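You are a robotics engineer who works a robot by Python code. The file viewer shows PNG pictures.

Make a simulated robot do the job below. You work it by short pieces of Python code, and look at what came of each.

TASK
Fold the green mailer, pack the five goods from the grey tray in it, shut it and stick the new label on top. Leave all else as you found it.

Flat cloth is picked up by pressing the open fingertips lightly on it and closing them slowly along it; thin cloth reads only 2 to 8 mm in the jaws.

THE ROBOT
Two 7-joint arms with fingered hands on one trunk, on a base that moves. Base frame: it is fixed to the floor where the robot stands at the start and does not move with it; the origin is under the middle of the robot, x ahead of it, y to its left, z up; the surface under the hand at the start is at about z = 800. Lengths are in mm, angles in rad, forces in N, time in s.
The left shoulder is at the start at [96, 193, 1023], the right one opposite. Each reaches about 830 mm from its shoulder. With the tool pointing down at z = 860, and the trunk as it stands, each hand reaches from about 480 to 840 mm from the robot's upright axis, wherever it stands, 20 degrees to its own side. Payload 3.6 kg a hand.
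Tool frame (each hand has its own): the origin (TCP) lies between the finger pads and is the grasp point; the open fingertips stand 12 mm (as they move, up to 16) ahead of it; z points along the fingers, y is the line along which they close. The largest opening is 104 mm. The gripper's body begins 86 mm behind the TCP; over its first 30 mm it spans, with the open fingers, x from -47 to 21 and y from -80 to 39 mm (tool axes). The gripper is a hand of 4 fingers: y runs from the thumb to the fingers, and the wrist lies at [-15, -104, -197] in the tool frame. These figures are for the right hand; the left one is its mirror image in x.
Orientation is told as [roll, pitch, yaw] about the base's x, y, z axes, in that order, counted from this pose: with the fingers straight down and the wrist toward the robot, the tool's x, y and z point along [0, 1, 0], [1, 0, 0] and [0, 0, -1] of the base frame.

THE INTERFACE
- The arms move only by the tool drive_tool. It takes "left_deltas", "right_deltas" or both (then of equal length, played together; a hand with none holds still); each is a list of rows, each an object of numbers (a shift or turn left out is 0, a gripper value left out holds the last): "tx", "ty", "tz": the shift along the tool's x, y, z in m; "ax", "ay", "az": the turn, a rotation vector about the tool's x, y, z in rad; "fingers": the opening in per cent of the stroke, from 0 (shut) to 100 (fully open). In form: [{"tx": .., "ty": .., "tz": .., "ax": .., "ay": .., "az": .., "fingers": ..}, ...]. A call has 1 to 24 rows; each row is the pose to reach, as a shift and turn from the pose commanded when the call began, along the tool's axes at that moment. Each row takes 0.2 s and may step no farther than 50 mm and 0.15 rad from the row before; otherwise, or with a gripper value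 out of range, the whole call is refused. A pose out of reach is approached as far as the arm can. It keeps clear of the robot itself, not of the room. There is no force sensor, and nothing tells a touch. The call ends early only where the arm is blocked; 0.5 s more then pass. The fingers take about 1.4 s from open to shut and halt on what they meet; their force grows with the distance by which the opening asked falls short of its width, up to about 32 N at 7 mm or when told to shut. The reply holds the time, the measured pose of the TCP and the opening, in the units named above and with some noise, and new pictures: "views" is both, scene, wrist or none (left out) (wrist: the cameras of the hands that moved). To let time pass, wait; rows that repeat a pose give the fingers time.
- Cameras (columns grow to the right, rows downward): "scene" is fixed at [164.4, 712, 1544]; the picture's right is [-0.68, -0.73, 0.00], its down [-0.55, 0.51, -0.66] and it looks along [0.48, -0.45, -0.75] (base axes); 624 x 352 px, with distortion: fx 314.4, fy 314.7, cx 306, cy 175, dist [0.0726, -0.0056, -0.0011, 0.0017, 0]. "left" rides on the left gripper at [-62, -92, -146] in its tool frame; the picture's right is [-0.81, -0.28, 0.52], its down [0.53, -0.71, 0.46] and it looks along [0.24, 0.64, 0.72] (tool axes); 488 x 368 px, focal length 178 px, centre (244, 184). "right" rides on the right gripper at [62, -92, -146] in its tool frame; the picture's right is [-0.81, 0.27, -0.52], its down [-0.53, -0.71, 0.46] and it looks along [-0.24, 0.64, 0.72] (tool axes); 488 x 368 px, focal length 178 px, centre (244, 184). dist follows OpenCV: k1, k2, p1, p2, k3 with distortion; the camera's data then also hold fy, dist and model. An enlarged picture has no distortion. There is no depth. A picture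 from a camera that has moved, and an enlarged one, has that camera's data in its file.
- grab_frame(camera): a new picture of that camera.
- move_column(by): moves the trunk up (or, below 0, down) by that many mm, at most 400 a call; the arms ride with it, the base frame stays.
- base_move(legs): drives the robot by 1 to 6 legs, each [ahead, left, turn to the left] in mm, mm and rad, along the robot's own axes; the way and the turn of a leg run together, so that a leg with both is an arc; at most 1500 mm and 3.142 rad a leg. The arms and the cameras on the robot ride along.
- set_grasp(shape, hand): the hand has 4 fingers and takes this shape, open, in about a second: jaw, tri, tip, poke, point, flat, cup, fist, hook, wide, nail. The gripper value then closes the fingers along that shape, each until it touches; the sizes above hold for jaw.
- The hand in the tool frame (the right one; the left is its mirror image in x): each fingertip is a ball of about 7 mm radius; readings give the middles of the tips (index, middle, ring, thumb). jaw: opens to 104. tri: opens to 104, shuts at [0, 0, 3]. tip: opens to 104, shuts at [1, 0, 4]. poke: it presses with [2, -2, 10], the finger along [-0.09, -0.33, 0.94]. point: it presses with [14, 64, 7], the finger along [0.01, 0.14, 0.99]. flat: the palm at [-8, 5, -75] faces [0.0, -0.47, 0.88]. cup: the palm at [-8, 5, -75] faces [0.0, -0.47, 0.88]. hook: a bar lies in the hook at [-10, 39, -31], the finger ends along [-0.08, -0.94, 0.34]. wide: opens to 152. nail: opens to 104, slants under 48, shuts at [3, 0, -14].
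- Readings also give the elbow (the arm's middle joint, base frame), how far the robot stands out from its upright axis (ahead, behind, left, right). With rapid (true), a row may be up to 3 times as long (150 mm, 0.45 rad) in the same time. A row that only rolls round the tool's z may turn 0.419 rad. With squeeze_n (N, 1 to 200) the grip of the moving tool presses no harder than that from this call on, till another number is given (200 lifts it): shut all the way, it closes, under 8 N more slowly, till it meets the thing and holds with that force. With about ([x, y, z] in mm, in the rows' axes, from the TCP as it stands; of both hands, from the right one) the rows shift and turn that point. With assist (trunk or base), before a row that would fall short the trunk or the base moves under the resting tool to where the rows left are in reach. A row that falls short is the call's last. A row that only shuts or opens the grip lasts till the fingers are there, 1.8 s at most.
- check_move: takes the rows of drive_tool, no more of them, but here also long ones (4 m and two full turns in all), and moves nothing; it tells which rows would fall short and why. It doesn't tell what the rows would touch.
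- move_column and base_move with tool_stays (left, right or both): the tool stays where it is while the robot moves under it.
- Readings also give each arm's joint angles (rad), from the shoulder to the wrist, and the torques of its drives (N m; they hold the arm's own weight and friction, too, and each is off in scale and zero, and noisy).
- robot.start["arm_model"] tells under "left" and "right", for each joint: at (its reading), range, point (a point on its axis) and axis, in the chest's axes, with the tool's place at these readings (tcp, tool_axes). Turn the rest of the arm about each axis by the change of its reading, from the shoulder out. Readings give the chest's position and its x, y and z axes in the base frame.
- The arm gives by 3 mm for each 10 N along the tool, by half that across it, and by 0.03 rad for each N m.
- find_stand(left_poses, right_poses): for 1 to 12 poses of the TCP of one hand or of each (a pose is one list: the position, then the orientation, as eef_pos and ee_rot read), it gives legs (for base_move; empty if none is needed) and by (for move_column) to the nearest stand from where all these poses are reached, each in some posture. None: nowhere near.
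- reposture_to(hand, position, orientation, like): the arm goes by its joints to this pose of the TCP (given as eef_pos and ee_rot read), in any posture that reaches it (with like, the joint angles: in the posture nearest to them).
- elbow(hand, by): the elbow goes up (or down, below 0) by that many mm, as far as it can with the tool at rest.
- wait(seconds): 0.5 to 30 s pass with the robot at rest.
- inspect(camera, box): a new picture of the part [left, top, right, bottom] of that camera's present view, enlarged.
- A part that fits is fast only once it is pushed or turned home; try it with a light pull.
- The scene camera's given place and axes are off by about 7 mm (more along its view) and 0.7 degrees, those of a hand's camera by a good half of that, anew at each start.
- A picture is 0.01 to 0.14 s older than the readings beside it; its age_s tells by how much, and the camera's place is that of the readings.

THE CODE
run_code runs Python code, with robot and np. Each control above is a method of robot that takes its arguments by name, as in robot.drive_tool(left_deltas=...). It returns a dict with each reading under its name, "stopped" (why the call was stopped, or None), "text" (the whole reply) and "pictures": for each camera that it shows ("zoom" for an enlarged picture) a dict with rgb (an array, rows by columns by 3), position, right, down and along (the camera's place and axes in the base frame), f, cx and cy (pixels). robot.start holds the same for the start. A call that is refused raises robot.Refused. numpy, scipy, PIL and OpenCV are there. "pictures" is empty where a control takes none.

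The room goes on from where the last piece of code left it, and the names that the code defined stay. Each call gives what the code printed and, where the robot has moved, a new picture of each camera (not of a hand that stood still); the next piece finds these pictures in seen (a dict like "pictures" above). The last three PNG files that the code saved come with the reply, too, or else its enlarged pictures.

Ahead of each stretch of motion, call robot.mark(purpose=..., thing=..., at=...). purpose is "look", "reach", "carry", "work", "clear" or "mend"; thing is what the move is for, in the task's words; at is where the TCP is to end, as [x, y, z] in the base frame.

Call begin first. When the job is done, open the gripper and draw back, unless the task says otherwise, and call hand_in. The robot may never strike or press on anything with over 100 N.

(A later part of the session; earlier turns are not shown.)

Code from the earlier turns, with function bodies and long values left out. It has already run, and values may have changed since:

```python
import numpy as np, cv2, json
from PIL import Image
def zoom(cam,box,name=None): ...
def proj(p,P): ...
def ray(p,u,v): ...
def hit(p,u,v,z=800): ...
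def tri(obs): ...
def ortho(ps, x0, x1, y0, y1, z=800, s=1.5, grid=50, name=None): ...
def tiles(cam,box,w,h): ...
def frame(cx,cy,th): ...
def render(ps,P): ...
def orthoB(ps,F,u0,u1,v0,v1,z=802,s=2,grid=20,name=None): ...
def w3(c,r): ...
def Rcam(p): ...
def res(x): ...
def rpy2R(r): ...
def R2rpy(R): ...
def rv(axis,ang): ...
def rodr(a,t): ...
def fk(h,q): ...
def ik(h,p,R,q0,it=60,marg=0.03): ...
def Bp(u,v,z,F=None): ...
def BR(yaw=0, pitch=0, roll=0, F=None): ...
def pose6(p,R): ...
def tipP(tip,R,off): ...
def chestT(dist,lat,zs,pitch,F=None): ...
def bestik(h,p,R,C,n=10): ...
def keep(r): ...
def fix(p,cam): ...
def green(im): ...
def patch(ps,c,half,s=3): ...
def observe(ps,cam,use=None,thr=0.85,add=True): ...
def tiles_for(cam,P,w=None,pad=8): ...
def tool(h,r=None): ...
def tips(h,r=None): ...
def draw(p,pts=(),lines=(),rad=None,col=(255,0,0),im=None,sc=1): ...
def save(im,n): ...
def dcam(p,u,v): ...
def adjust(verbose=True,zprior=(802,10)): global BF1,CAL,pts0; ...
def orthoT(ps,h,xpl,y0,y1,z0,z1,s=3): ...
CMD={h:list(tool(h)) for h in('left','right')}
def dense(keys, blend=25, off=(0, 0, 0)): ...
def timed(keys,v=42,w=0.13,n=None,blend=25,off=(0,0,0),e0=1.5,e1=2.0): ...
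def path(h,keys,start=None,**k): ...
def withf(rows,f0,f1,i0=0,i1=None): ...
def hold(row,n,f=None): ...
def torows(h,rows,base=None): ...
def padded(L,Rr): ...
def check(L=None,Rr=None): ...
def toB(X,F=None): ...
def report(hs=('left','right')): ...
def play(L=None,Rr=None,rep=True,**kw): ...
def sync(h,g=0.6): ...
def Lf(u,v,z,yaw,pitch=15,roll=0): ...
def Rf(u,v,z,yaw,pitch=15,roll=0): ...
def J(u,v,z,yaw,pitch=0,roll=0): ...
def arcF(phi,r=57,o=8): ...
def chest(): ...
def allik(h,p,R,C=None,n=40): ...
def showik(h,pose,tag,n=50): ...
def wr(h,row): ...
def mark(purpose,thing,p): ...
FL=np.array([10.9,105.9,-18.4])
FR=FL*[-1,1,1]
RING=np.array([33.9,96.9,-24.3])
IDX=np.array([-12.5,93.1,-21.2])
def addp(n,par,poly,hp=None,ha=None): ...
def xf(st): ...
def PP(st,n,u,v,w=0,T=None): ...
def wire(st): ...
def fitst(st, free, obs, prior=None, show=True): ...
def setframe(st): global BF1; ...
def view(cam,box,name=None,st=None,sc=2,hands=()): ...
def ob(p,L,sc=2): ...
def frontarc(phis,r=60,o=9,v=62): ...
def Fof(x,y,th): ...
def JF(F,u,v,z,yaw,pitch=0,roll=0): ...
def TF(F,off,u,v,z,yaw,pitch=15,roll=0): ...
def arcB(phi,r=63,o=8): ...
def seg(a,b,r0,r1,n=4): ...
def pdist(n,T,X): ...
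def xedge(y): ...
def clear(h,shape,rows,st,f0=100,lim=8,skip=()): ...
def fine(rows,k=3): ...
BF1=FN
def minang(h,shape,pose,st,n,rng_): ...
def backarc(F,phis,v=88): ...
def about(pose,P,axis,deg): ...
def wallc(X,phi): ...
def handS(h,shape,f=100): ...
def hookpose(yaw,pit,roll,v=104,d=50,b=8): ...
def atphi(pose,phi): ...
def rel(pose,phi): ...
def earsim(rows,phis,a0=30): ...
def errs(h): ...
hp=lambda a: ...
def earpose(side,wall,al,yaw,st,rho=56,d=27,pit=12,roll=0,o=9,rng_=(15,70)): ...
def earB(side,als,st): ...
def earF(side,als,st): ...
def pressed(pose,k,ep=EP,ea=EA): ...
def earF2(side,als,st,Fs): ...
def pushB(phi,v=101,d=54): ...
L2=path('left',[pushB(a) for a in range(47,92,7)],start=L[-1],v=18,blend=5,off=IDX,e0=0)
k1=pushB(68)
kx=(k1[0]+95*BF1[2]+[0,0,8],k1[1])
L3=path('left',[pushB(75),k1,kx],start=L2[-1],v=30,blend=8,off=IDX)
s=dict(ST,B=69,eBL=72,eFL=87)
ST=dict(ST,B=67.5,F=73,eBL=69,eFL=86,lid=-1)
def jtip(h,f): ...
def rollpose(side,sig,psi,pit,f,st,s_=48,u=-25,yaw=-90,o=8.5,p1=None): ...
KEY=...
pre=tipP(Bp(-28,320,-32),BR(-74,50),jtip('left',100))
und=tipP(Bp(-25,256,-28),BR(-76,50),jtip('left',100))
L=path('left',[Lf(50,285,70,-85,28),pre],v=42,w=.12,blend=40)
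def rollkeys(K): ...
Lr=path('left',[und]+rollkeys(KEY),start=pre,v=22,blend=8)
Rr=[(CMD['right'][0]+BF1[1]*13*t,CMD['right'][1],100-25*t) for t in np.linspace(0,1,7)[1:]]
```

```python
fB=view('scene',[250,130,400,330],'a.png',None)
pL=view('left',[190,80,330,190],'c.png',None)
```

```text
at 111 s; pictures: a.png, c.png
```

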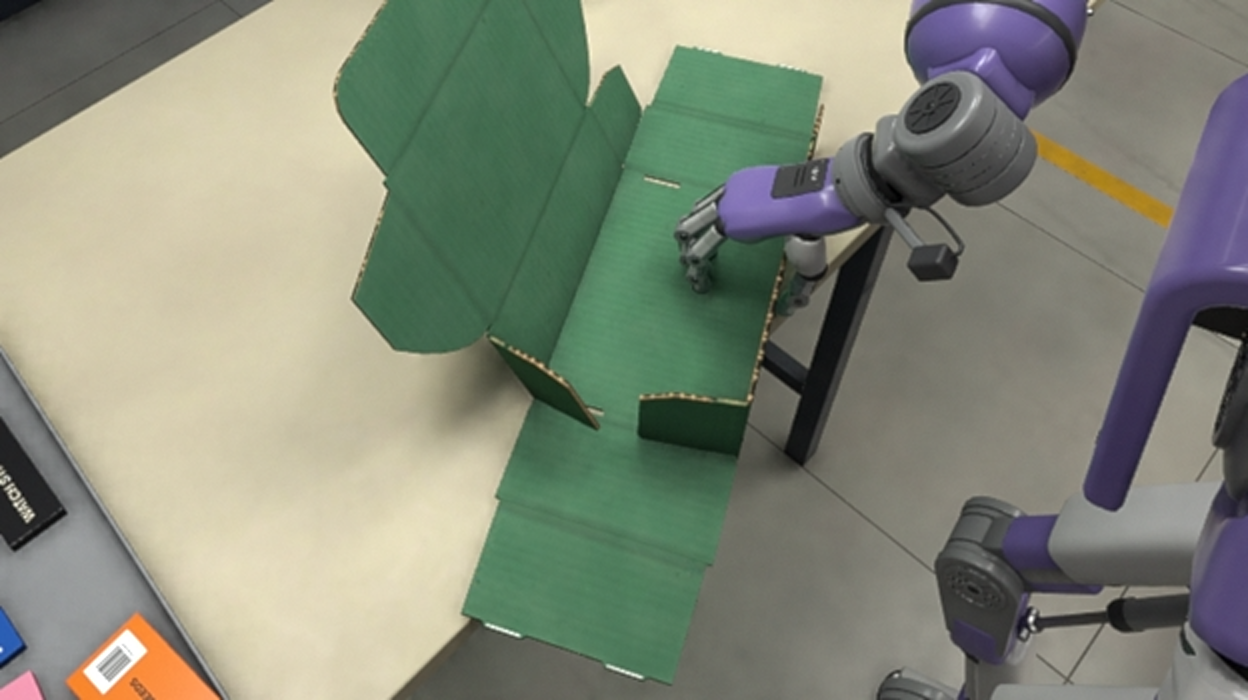

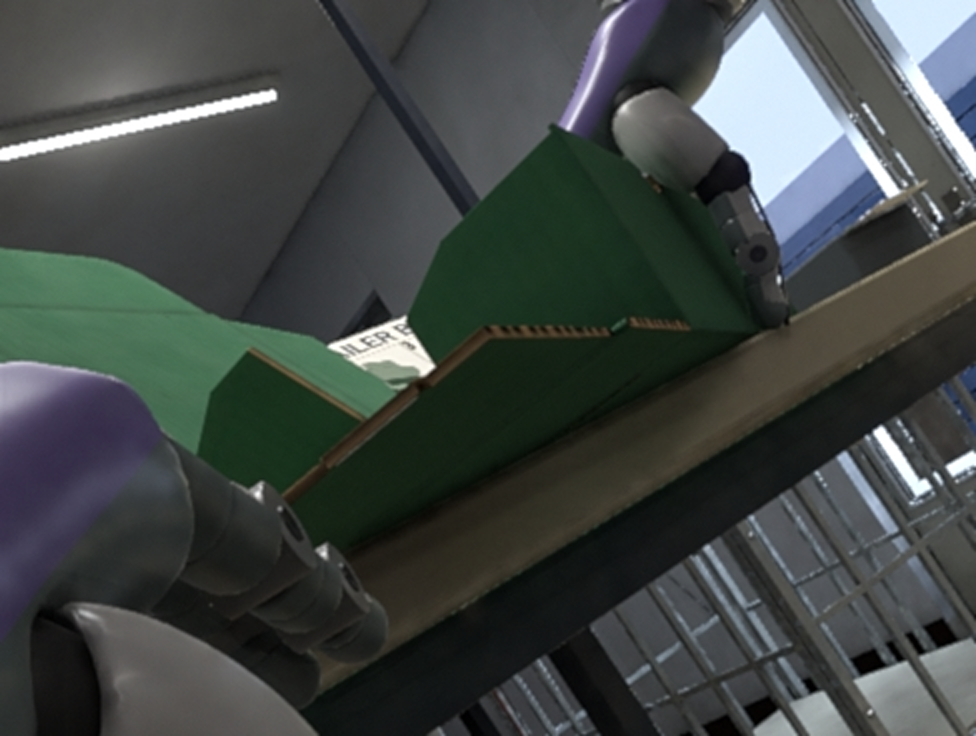

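```python
oS=ob(fB,[(676,45,'iR',70.3,-281),(822,76,'iR',-70.3,-281),(463,612,'iL',70.3,281),(671,684,'iL',-70.3,281),(496,495,'sL',77.5,199.3),(713,565,'sL',-77.5,199.3),(645,178,'base',56.3,-114),(352,299,'fL',272.3,178),(383,182,'lid',303,110),(618,65,'eBR',136.3,-189.2),(490,336,'B',154,117.5),(598,428,'eBL',80,188),(641,397,'eFL',-136.3,189.2),(639,435,'eFL',-80,188),(750,402,'F',-154,117.5),(822,106,'eFR',-136.3,-189.2)])+ob(pL,[(486,327,'iL',-70.3,281),(250,350,'eBL',80,188),(443,240,'eFL',-148.8,164.3),(407,317,'eFL',-136.3,189.2),(554,125,'F',-154,117.5)])
ST=fitst(dict(ST,F=90,x=478),['x','y','th','F','B','lid','eBL','eFL','fL'],oS[:17]+oS[18:],prior=dict(lid=4,fL=8));setframe(ST)
save(draw(fB,lines=wire(ST),sc=2,col=(255,0,255)),'a.png');save(draw(pL,lines=wire(ST),sc=2,col=(255,0,255)),'c.png')
print(toB(tips('right')).round())
```

```text
{'x': 474.5, 'y': 307.6, 'th': 29.0, 'F': 90.3, 'B': 64.3, 'lid': 0.1, 'eBL': 68.0, 'eFL': 83.6, 'fL': -7.7} res [2.  2.  0.7 0.8 0.8 0.6 1.5 0.2 0.7 1.8 2.  1.5 0.6 1.  0.  3.  2.5 0.6 0.6 1.2]
[[-20. -10.  10.]
 [-17. -28.  11.]
 [-17. -43.  12.]
 [-85. -14.   6.]]
at 111 s; pictures: a.png, c.png
```

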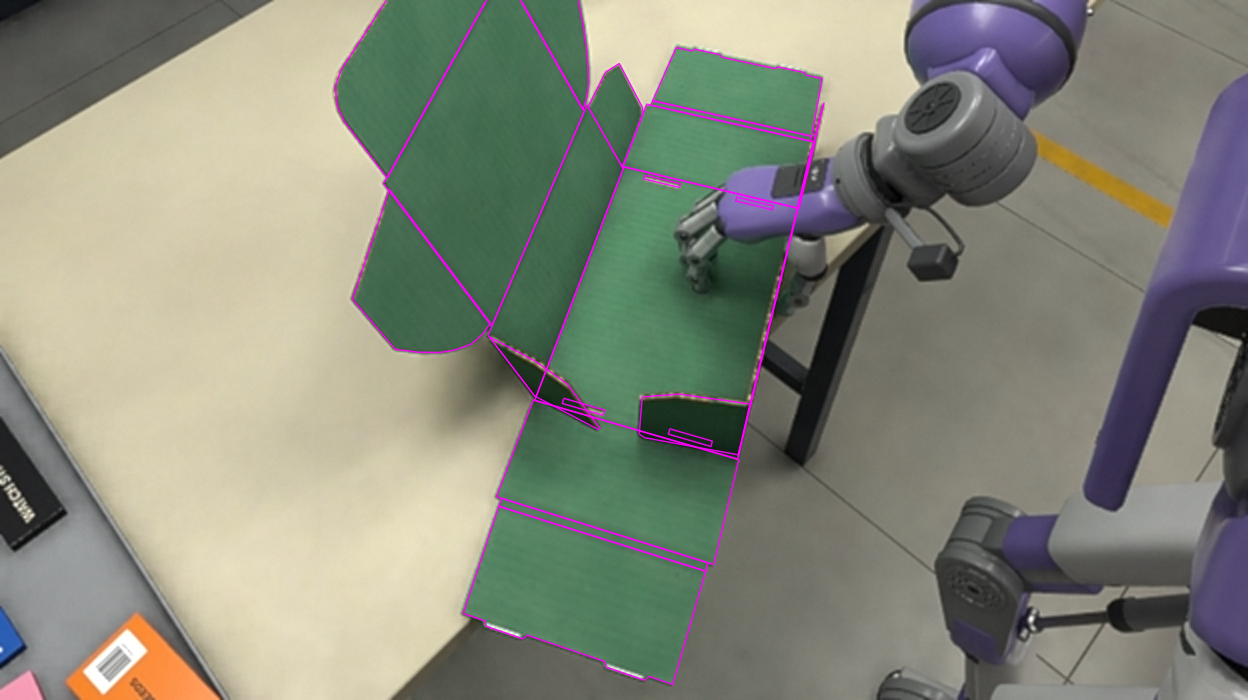

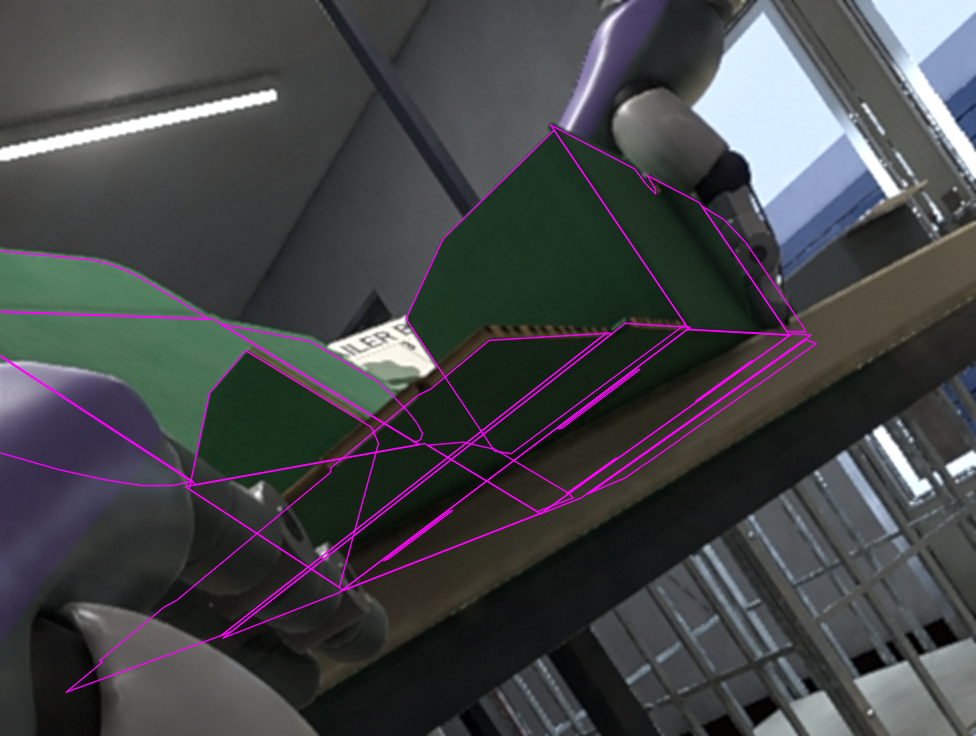

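```python
def rollkeys(K): return [rollpose('L',*k,ST,u=-20,yaw=np.interp(k[0],[0,65],[-76,-90]))[0] for k in K]
und=tipP(Bp(-20,256,-28),BR(-76,50),jtip('left',100))
Lr=path('left',[und]+rollkeys(KEY[:8]),v=24,w=.1,blend=8,off=jtip('left',100))
Lr=withf(Lr,100,86,-4)
print(len(Lr),check(Lr))
mark('work','green mailer left side wall',Lr[-1][0])
play(Lr)
q=dict(ST,sL=80,pL=24,iL=24,eBL=86,eFL=88)
fB=view('scene',[240,130,390,310],'a.png',q,hands=['left'])
pR=view('right',[0,0,300,226],'b.png',q,hands=['left'])
pL=view('left',[190,80,400,300],'c.png',q)
```

```text
15 every row is in reach
left tcpB [-31.1 160.2 109.6] err [-1.1  1.9 -0.5] [ 0.002 -0.001 -0.001] gap 86.5 tips [[-6.1, 45.9, 4.9], [10.9, 50.0, 3.8], [27.1, 52.1, 0.0], [-0.2, -44.0, 3.7]]
   tipsB [[-37.2, 117.1, 126.0], [-20.2, 113.9, 128.9], [-4.0, 113.8, 133.2], [-31.2, 197.8, 86.4]]
   q [0.115, 1.234, -0.183, 2.168, 2.108, -0.693, -1.318] tau [4.46, 7.66, 5.87, 1.94, 1.04, 0.26, -0.08] elbowB [-211.  543.  307.]
t 114.7 chest [130.4, 205.8, 1229.0]
at 115 s; pictures: scene, left, a.png, b.png, c.png
```

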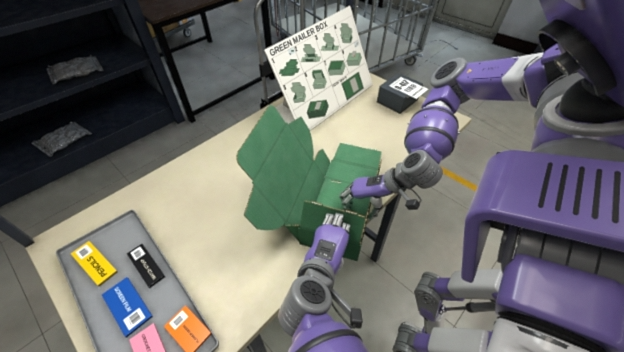

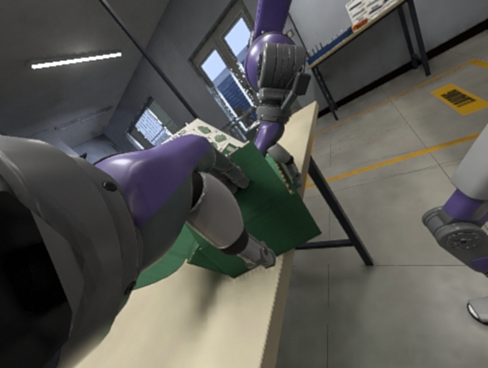

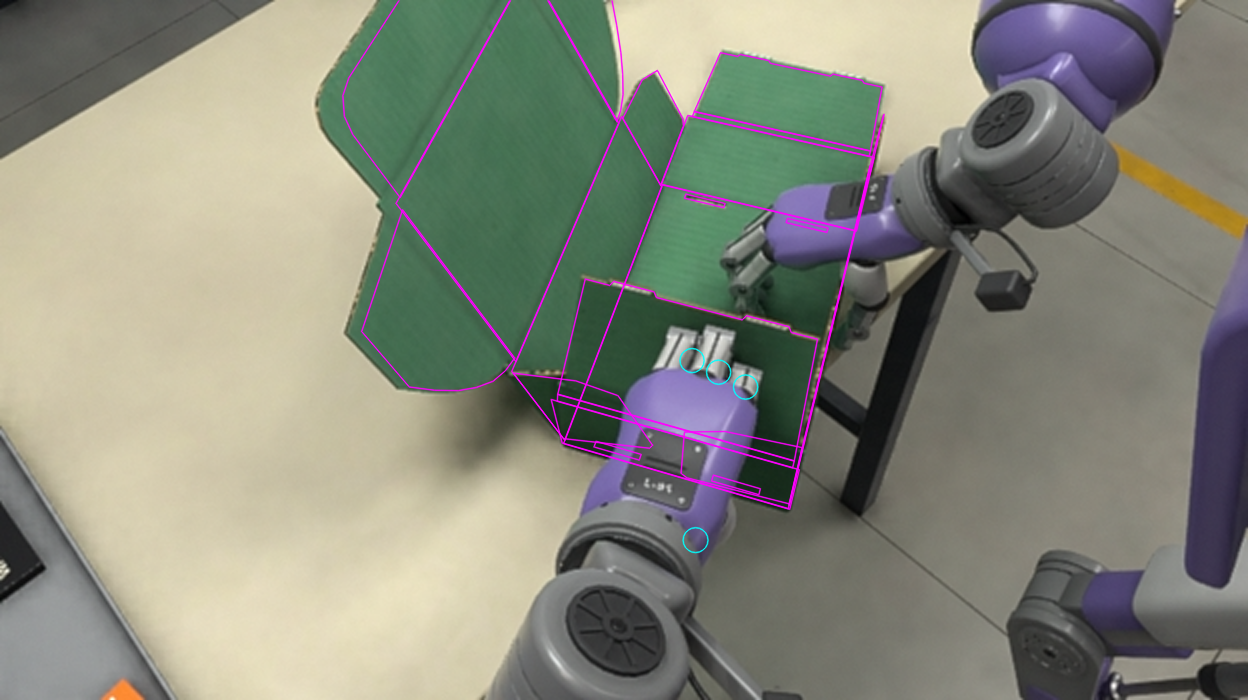

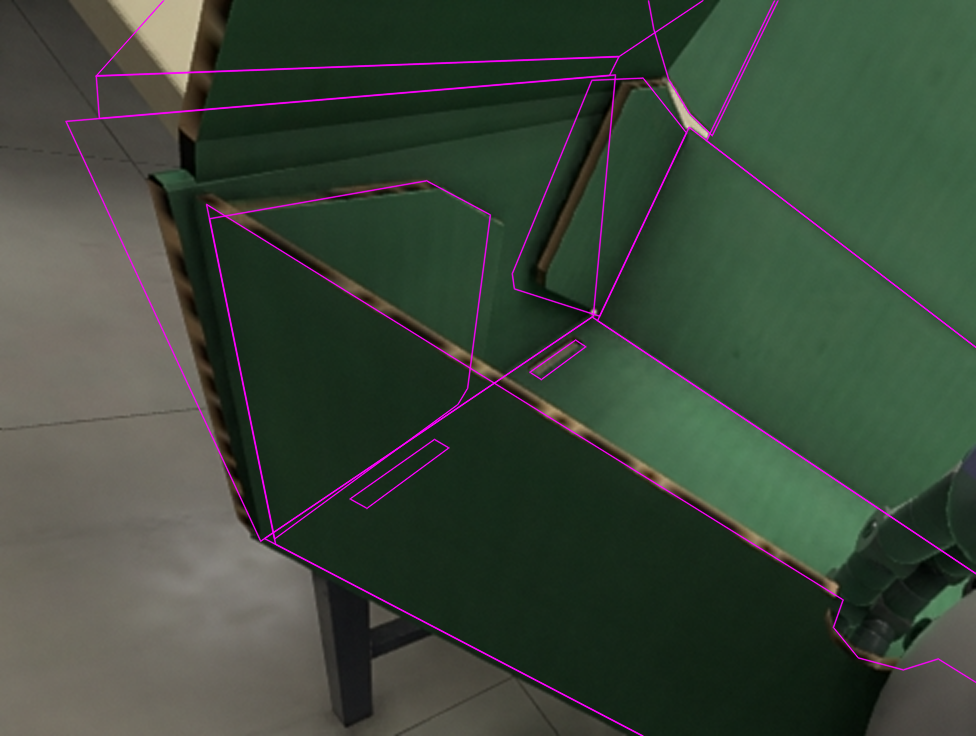

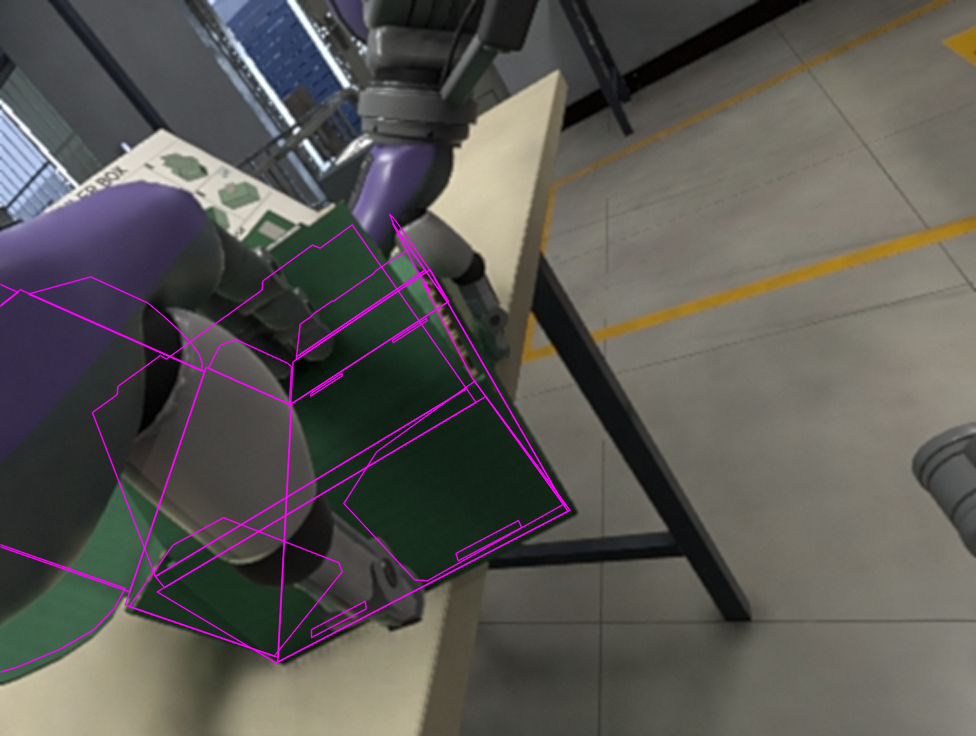

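```python
oS=ob(fB,[(584,277,'iL',70.3,281),(818,339,'iL',-70.3,281),(345,333,'fL',272.3,178),(377,206,'lid',303,110),(509,372,'B',154,117.5),(790,508,'base',-77.5,120),(721,51,'iR',70.3,-281),(884,86,'iR',-70.3,-281)])+ob(pR,[(170,176,'sL',-77.5,199.3),(627,84,'eBL',136.3,189.2),(541,275,'eBL',82.5,189.2),(668,80,'eBL',148.8,164.3),(500,223,'eFL',-136.3,189.2),(190,140,'iL',-73.5,205.3)])+ob(pL,[(342,203,'iL',-70.3,281),(576,511,'base',-77.5,120),(279,661,'base',77.5,120)])
sS=fitst(dict(ST,sL=88,pL=12,iL=12,eBL=98,eFL=90,B=60),['x','y','th','B','eBL','eFL','sL','pL','iL'],oS,prior=dict(pL=10,iL=10))
print(toB(PP(sS,'eBL',148.8,164.3)).round(1),toB(PP(sS,'eBL',136.3,189.2)).round(1),toB(PP(sS,'eBL',80,188)).round(1))
pR=view('right',[60,0,220,120],'b.png',sS)
pR2=view('right',[20,30,120,105],'c.png',None)
```

```text
{'x': 473.4, 'y': 306.7, 'th': 29.0, 'B': 60.2, 'eBL': 91.8, 'eFL': 90.4, 'sL': 89.2, 'pL': 10.9, 'iL': 10.2} res [0.8 1.2 0.4 0.2 1.6 1.1 1.3 0.8 1.4 0.6 0.3 1.9 0.4 0.9 2.3 1.8 0.5]
[ 70.4 115.7  88. ] [ 42.6 114.9  89.5] [ 15.7 115.   40.1]
at 115 s; pictures: b.png, c.png
```

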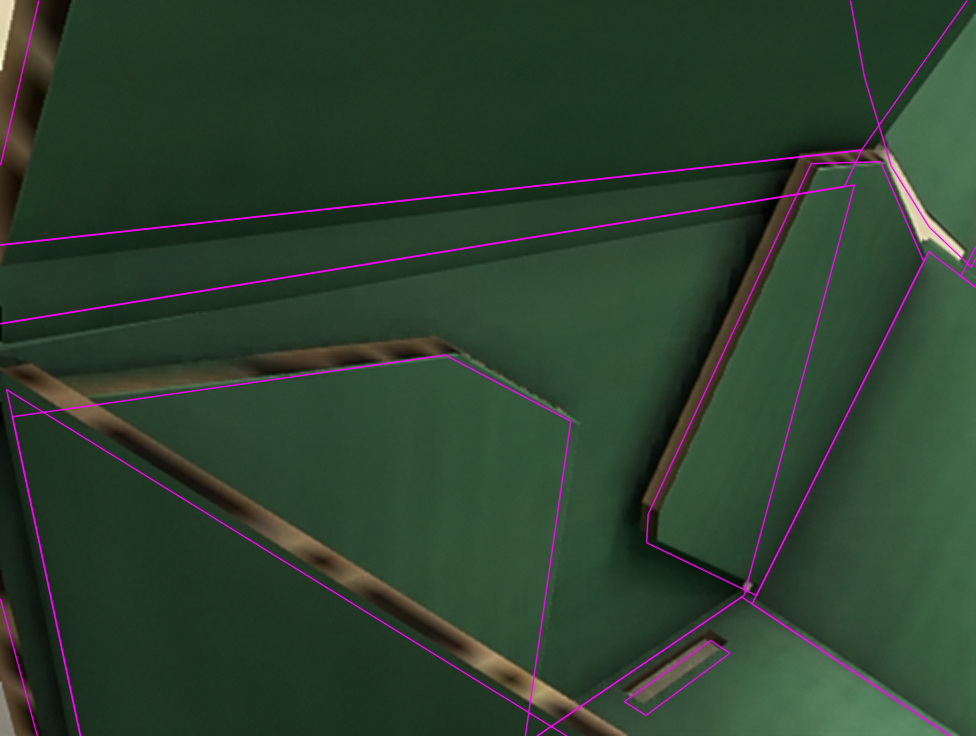

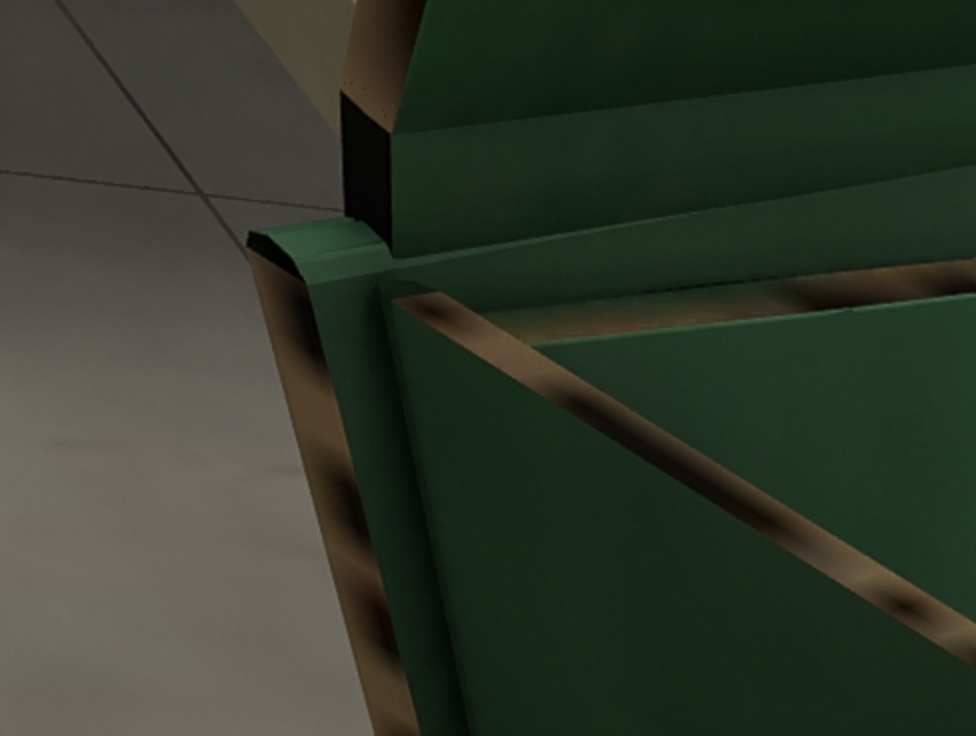

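```python
ST=dict(sS);setframe(ST)
def rk(sg,ps,pit,f,s_=42,**k): return rollpose('L',sg,ps,pit,f,ST,s_=s_,u=-19,**k)[0]
print(toB(tips('left')).round(),toB(rk(89.5,21,27,86)[0]+rk(89.5,21,27,86)[1]@jtip('left',86)))
Lr=path('left',[rk(90,35,26,80),rk(90,48,25,72),rk(90,60,25,66)],v=9,w=.05,blend=4,off=jtip('left',70));Lr=withf(Lr,86,70)
play(Lr)
q=dict(ST,sL=89.5,pL=28,iL=28)
pR=view('right',[20,0,220,150],'b.png',q)
fB=view('scene',[240,130,390,310],'a.png',q,hands=['left'])
```

```text
[[-36. 117. 126.]
 [-19. 114. 129.]
 [ -3. 114. 133.]
 [-30. 198.  86.]] [-19.         113.83980098 129.87302909]
left tcpB [-30.9 126.5 102. ] err [-1.6  1.  -0.1] [-0.003 -0.005 -0.001] gap 73.3 tips [[-6.5, 45.2, 4.2], [11.3, 42.6, 3.7], [27.5, 43.2, 0.8], [-0.7, -44.1, 2.4]]
   tipsB [[-37.5, 83.8, 117.5], [-19.7, 86.4, 116.9], [-3.5, 87.1, 119.8], [-31.5, 165.4, 81.0]]
   q [0.333, 1.157, -0.394, 2.197, 1.862, -0.674, -1.084] tau [4.89, 7.39, 5.36, 2.33, 0.54, 0.6, -0.02] elbowB [-194.  530.  280.]
t 116.5 chest [130.2, 205.8, 1229.1]
at 117 s; pictures: scene, left, b.png, a.png
```

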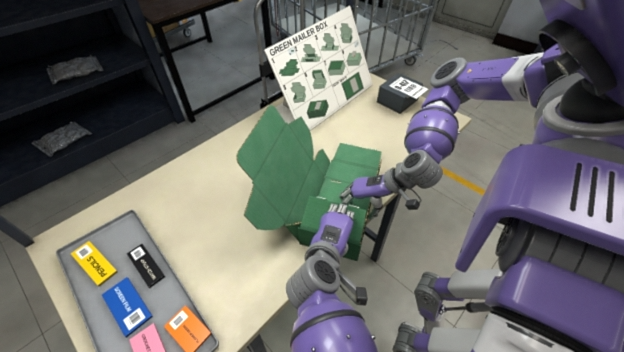

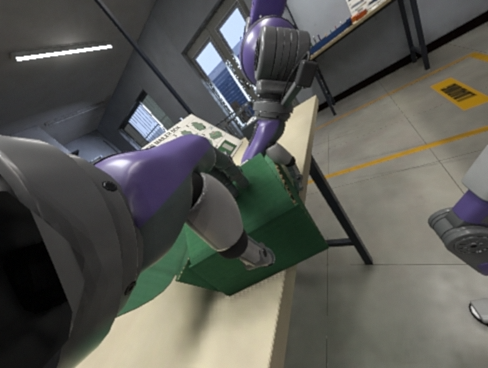

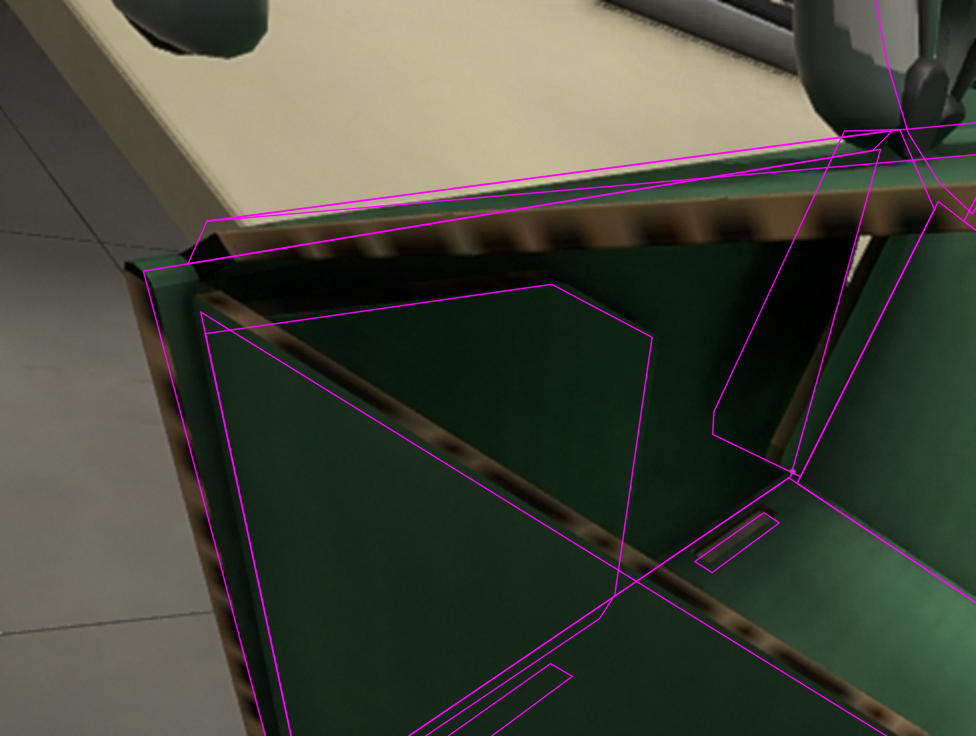

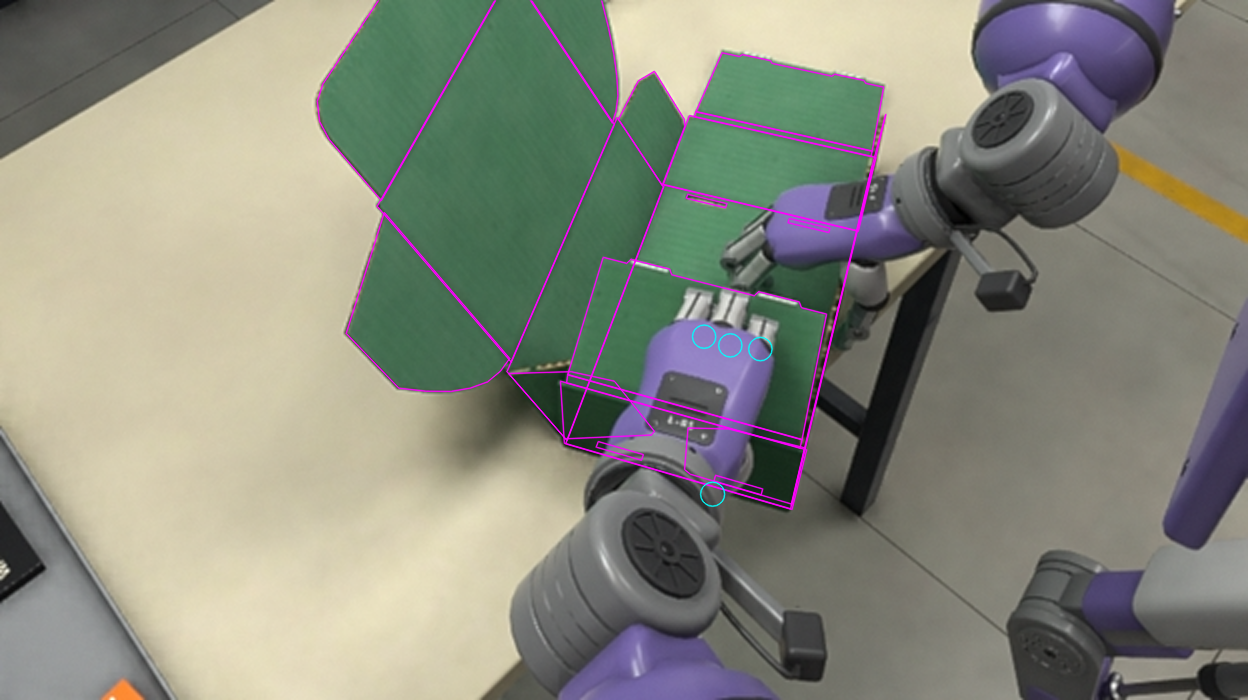

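```python
back=[rk(89,45,26,72),rk(75,42,27,72),rk(60,42,28,72),rk(46,40,28,72)]
up=tipP(Bp(-40,205,185),BR(-70,10),jtip('left',70))
Lr=path('left',back+[up],v=26,w=.12,blend=12,off=jtip('left',70))
print(len(Lr),check(Lr),clear('left','jaw',fine(Lr[-4:]),dict(ST,sL=50,pL=22,iL=22),f0=70))
mark('mend','green mailer left side wall',Lr[-1][0])
play(Lr)
q=dict(ST,sL=50,pL=22,iL=22,eBL=79,eFL=85)
pR=view('right',[0,0,260,196],'b.png',q)
fB=view('scene',[220,110,400,320],'a.png',q,hands=['right'])
report(['right'])
```

```text
10 left hand would fall short: row 9, 10 (row 9: joint 4 at its end (1 is at the shoulder); short by 7.0 mm and 0.035 rad; the last pose is in reach with the trunk moved by 50.0 mm; with assist the robot looks for a place from which the rows are in reach) 
STOP time: 118.8
left_eef_pos: [301.3, 489.1, 970.7]
left_ee_rot: [-0.004, -0.214, -0.764]
left_finger_gap: 75.4
left_shape: jaw
left_fingertips: [[-5.9, 43.5, 4.6], [10.7, 43.3, 4.0], [27.5, 43.2, 0.8], [-0.7, -44.1, 2.4]]
left_joint angles: [-0.829, 1.094, 0.979, 2.513, 1.773, -0.803, -0.723]
left_joint torques: [1.15, 3.48, 5.04, 0.39, 0.58, 0.72, -0.1]
left_elbow: [-75.2, 651.1, 1160.6]
left hand out of reach, approached as far as the arm can: row 9 (row 9: joint 4 at its end (1 is at the shoulder); short by 8.0 mm and 0.035 rad)
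right_eef_pos: [436.3, 267.5, 811.2]
right_ee_rot: [0.055, -0.072, 0.513]
right_finger_gap: 50.3
right_shape: jaw
right_fingertips: [[6.0, 27.8, 2.4], [-10.9, 30.0, 1.5], [-26.9, 28.0, -0.1], [2.1, -34.3, 3.2]]
right_joint angles: [1.368, 0.635, -1.847, 2.257, 0.052, -1.37, 1.632]
right_joint torques: [3.54, 4.46, -3.94, -4.11, 1.72, -0.61, -0.34]
right_elbow: [447.7, -77.9, 1056.8]
left joints allow a turn about the tool's z of: [2.967, 0.0]
trunk travel left (down, up): [-450.0, 87.0]
robot x, y, heading: [93.4, 197.0, 0.25]
stands out: [416.0, 260.0, 554.0, 423.0]
chest position: [133.3, 206.5, 1226.7]
chest axes: [[0.8891, 0.2282, -0.3969], [-0.2486, 0.9686, -0.0001], [0.3844, 0.0988, 0.9179]]
Traceback (most recent call last):
  File "code74", line 7, in <module>
    play(Lr)
    ~~~~^^^^
  File "code20", line 75, in play
    raise RuntimeError('stopped')
RuntimeError: stopped
at 119 s; pictures: scene, left
```

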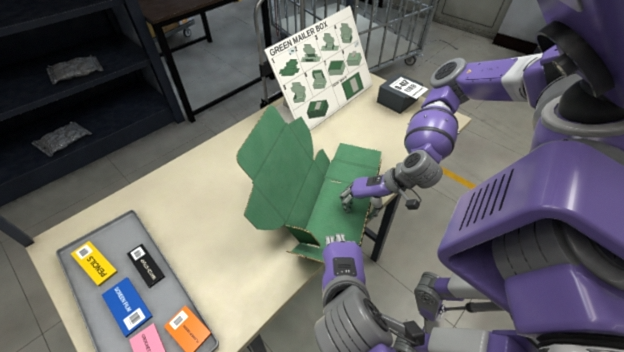

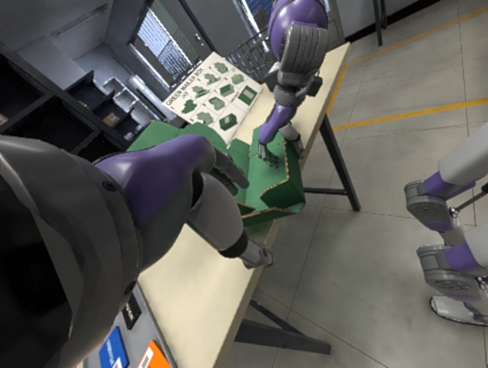

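```python
g=robot.grab_frame(camera='scene')['pictures']['scene'];Image.fromarray(g['rgb']).resize((1248,704),Image.BICUBIC).save('a.png')
ST.update(sL=48,pL=20,iL=20,eBL=79,eFL=85)
uv,_=proj(fix(g,'scene'),np.array([Bp(0,0,40)]));print(uv)
pL=view('left',None,'b.png',ST)
pR=view('right',None,'c.png',ST)
```

```text
[[340.46288686 206.30428882]]
at 119 s; pictures: a.png, b.png, c.png
```

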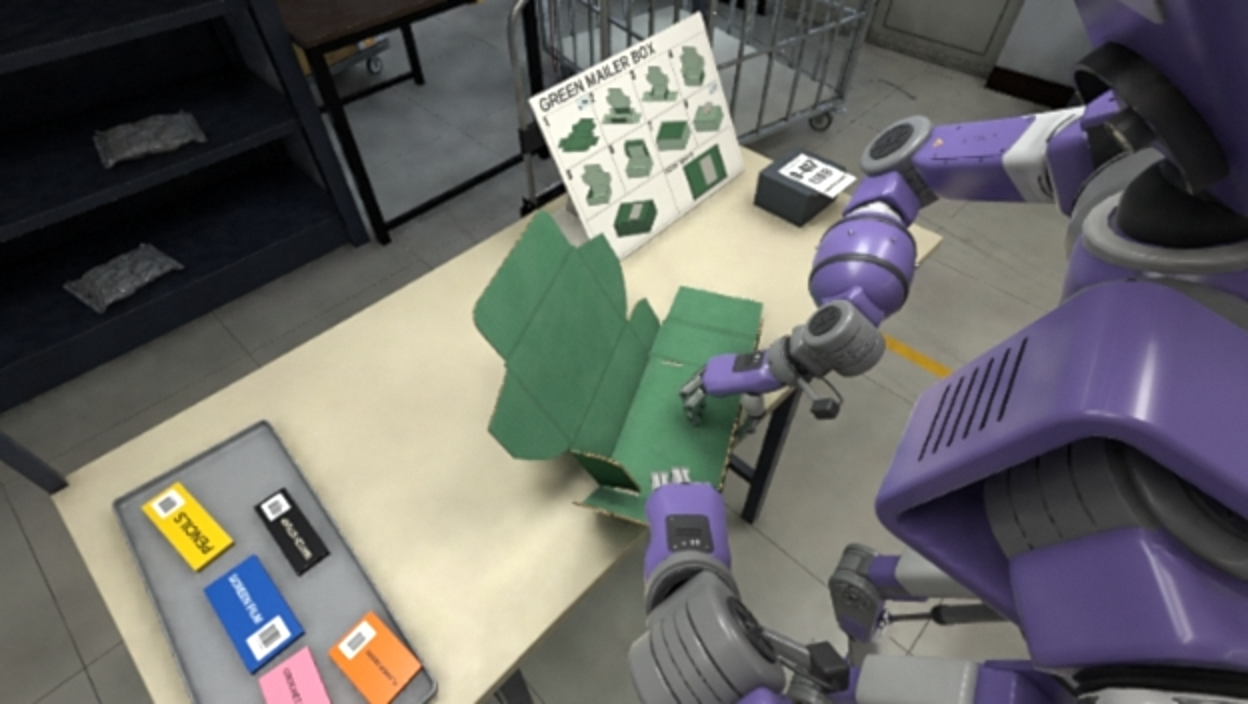

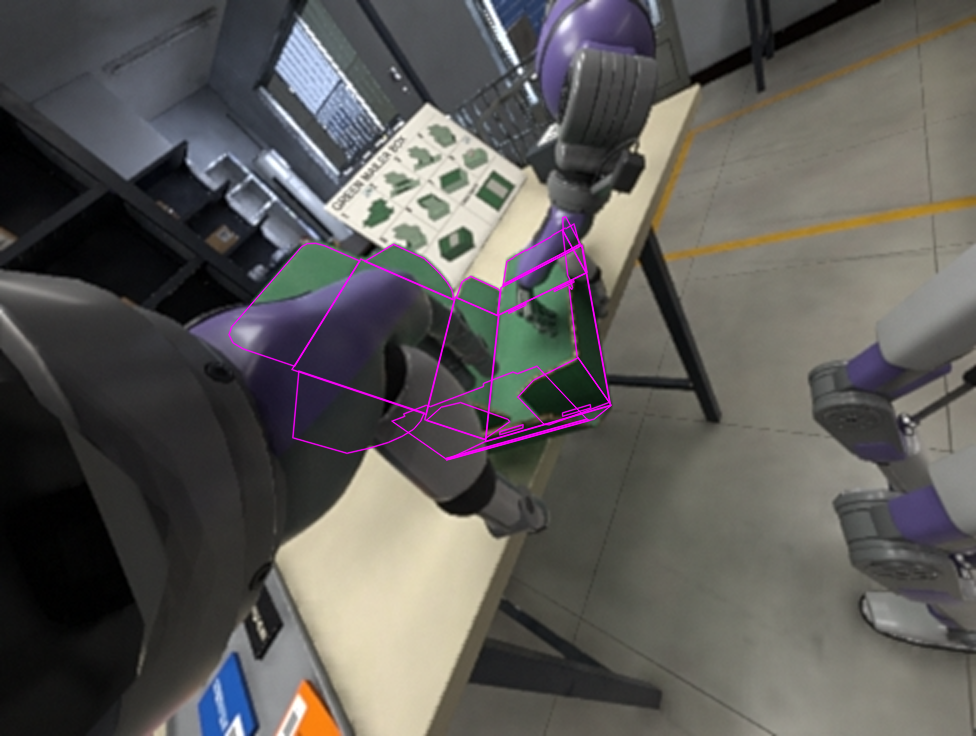

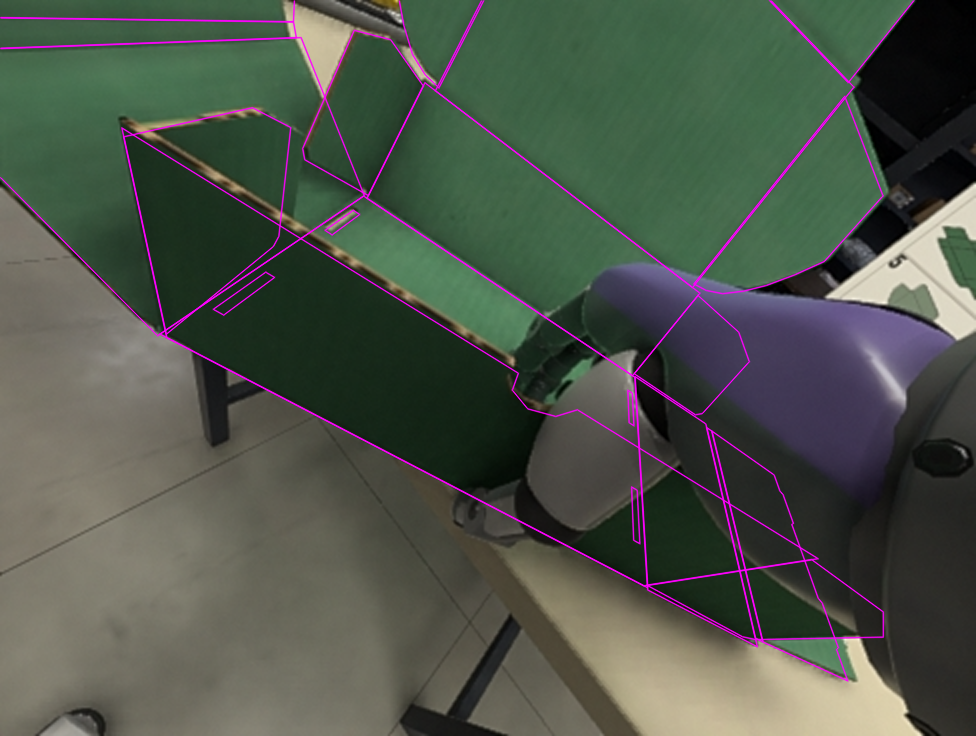

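```python
pS=view('scene',[270,200,374,259],'a.png',None)
pS2=view('scene',[220,95,400,270],'b.png',ST)
pR2=view('right',[0,0,240,181],'c.png',None)
print(pS['rgb'].shape,pS2['rgb'].shape,pR2['rgb'].shape)
```

```text
(350, 624, 3) (350, 624, 3) (368, 488, 3)
at 119 s; pictures: a.png, b.png, c.png
```

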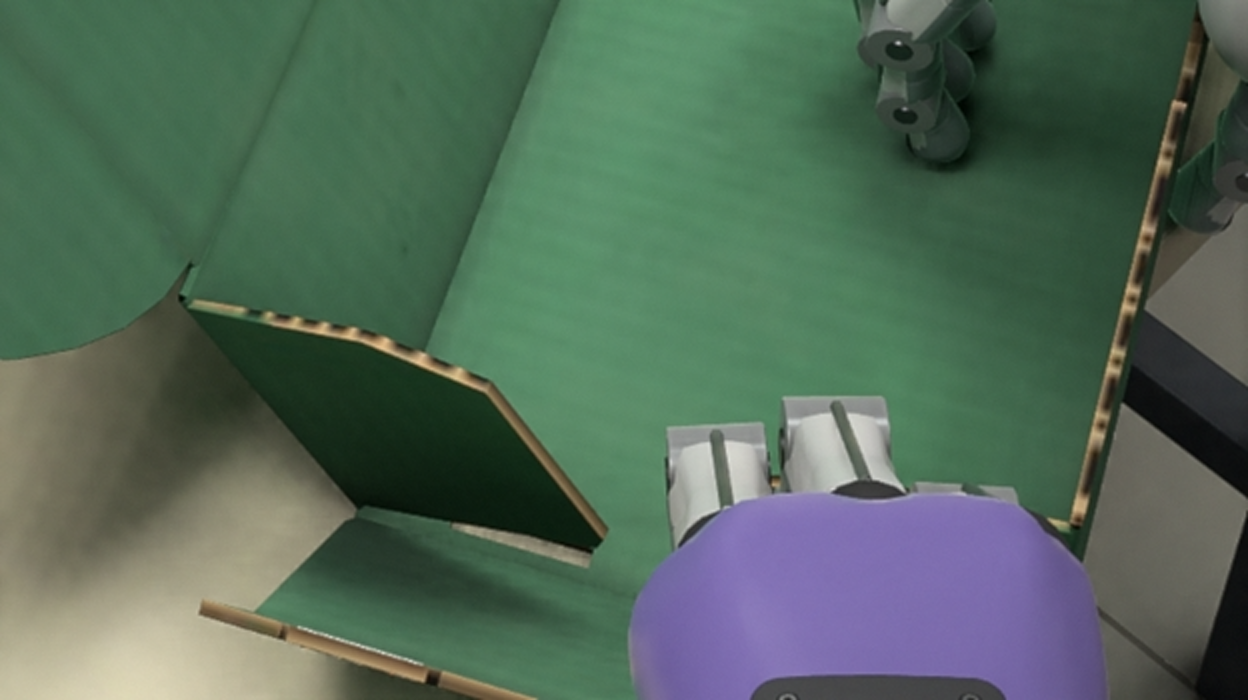

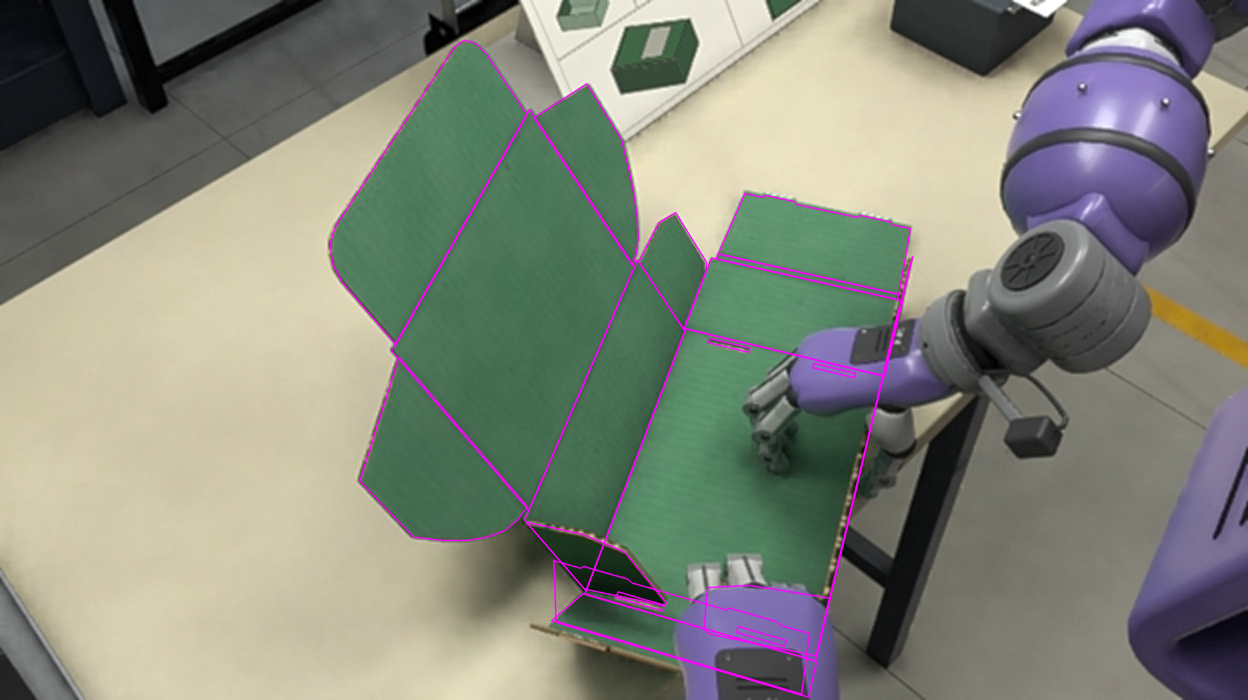

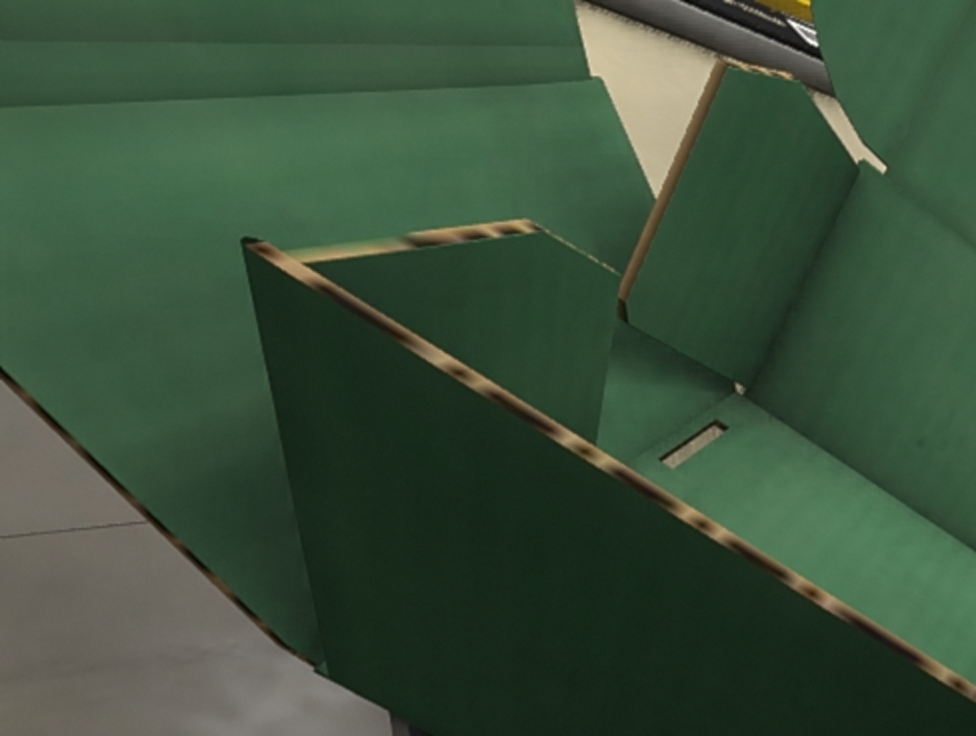

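```python
obs=ob(pS,[(200,605,'iL',70.3,281),(258,610,'sL',77.5,199.3),(488,380,'eBL',136.3,189.2),(605,535,'eBL',82.5,189.2),(185,298,'B',154,117.5)])+ob(pR2,[(602,78,'sL',77.5,199.3),(581,45,'pL',73.5,205.3),(722,62,'eBL',136.3,189.2),(860,160,'B',154,117.5),(532,222,'eFL',-148.8,164.3),(243,238,'F',-154,117.5),(618,272,'eFL',-136.3,189.2)])
ST=fitst(ST,['sL','pL','iL','eBL','eFL','B','F'],obs,prior=dict(pL=10,iL=10))
report()
```

```text
{'sL': 45.6, 'pL': 9.4, 'iL': 8.6, 'eBL': 80.3, 'eFL': 88.8, 'B': 60.5, 'F': 90.4} res [1.5 0.5 0.9 0.8 0.6 0.3 0.4 0.7 1.7 1.3 1.9 0.8]
left tcpB [-62.  243.  170.7] err [0. 0. 0.] [0. 0. 0.] gap 75.4 tips [[-5.9, 43.5, 4.6], [10.7, 43.3, 4.0], [27.5, 43.2, 0.8], [-0.7, -44.1, 2.4]]
   tipsB [[-54.8, 199.7, 175.5], [-39.0, 204.9, 175.9], [-23.2, 210.6, 179.0], [-75.2, 283.5, 159.0]]
   q [-0.829, 1.094, 0.979, 2.513, 1.773, -0.803, -0.723] tau [1.15, 3.48, 5.04, 0.39, 0.58, 0.72, -0.1] elbowB [-313.  567.  361.]
right tcpB [-51.4 -16.3  11.2] err [-0.4  4.8 13.9] [ 0.02  -0.022  0.004] gap 50.3 tips [[6.0, 27.8, 2.4], [-10.9, 30.0, 1.5], [-26.9, 28.0, -0.1], [2.1, -34.3, 3.2]]
   tipsB [[-23.6, -10.0, 11.1], [-21.3, -26.9, 11.3], [-23.2, -42.9, 11.8], [-85.4, -14.2, 5.7]]
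   q [1.368, 0.635, -1.847, 2.257, 0.052, -1.37, 1.632] tau [3.54, 4.46, -3.94, -4.11, 1.72, -0.61, -0.34] elbowB [-209. -324.  257.]
t 118.8 chest [133.3, 206.5, 1226.7]
at 119 s; pictures: none, as the robot has not moved
```

```python
setframe(ST);F1=Fof(497,278,2)
pr,Rr_=tool('right')
print(toB(CMD['right'][0]), R2rpy(Rr_), R2rpy(CMD['right'][1]))
kR=[J(-52,-16,20,0,0),J(-60,-18,70,0,0),J(-66,-40,125,8,0),TF(F1,FR,-100,-205,105,75,12)]
rowsR=withf(path('right',kR,v=42,w=0.13,blend=15),75,95,2,6)
kL=[J(-55,190,180,-58,6),J(-80,80,135,-12,-4),J(-88,45,105,0,-8)]
rl=path('left',kL,v=36,w=0.12)
rowsL=hold((CMD['left'][0],CMD['left'][1]),3)+withf(rl,70,60,2,8)
print(len(rowsR),len(rowsL))
S75=dict(ST,F=75)
print(clear('right','jaw',fine(rowsR),S75,75));print(clear('left','jaw',fine(rowsL),S75,70))
print(check(rowsL,rowsR))
shL=np.array([103,399,1220.]);shR=np.array([197,25,1220.])
def wd(h,row): return round(float(np.linalg.norm(row[0]+row[1]@[15 if h=='left' else -15,-104.4,-197.3]-(shL if h=='left' else shR))))
print([wd('left',r) for r in rowsL]);print([wd('right',r) for r in rowsR])
```

```text
[-53.39755843 -20.65621716  -2.66285865] [ 0.055 -0.072  0.513] [ 0.04781326 -0.04292764  0.50901315]
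12 16
index-base:-1.7@0 index-table:1.1@0 middle-base:-2@0 middle-table:0.8@0 ring-base:1.1@0 ring-table:3.9@0 thumb-F:-11.8@1

left hand would fall short: row 4, 5, 6, 7, 8, 9, 10, 11, 12, 13, 14, 15, 16 (row 4: joint 4 at its end (1 is at the shoulder); short by 7.0 mm and 0.035 rad; another posture of the arm reaches the last pose; with assist the robot looks for a place from which the rows are in reach)
right hand would fall short: row 4, 5, 6, 7, 8, 9, 10, 11, 12, 13, 14, 15, 16 (row 4: joint 4 at its end (1 is at the shoulder); short by 11.0 mm and 0.017 rad; another posture of the arm reaches the last pose; with assist the robot looks for a place from which the rows are in reach)
[240, 240, 240, 231, 206, 186, 171, 161, 157, 159, 168, 182, 201, 226, 247, 254]
[315, 289, 261, 235, 212, 202, 205, 220, 244, 275, 300, 309]
at 119 s; pictures: scene
```

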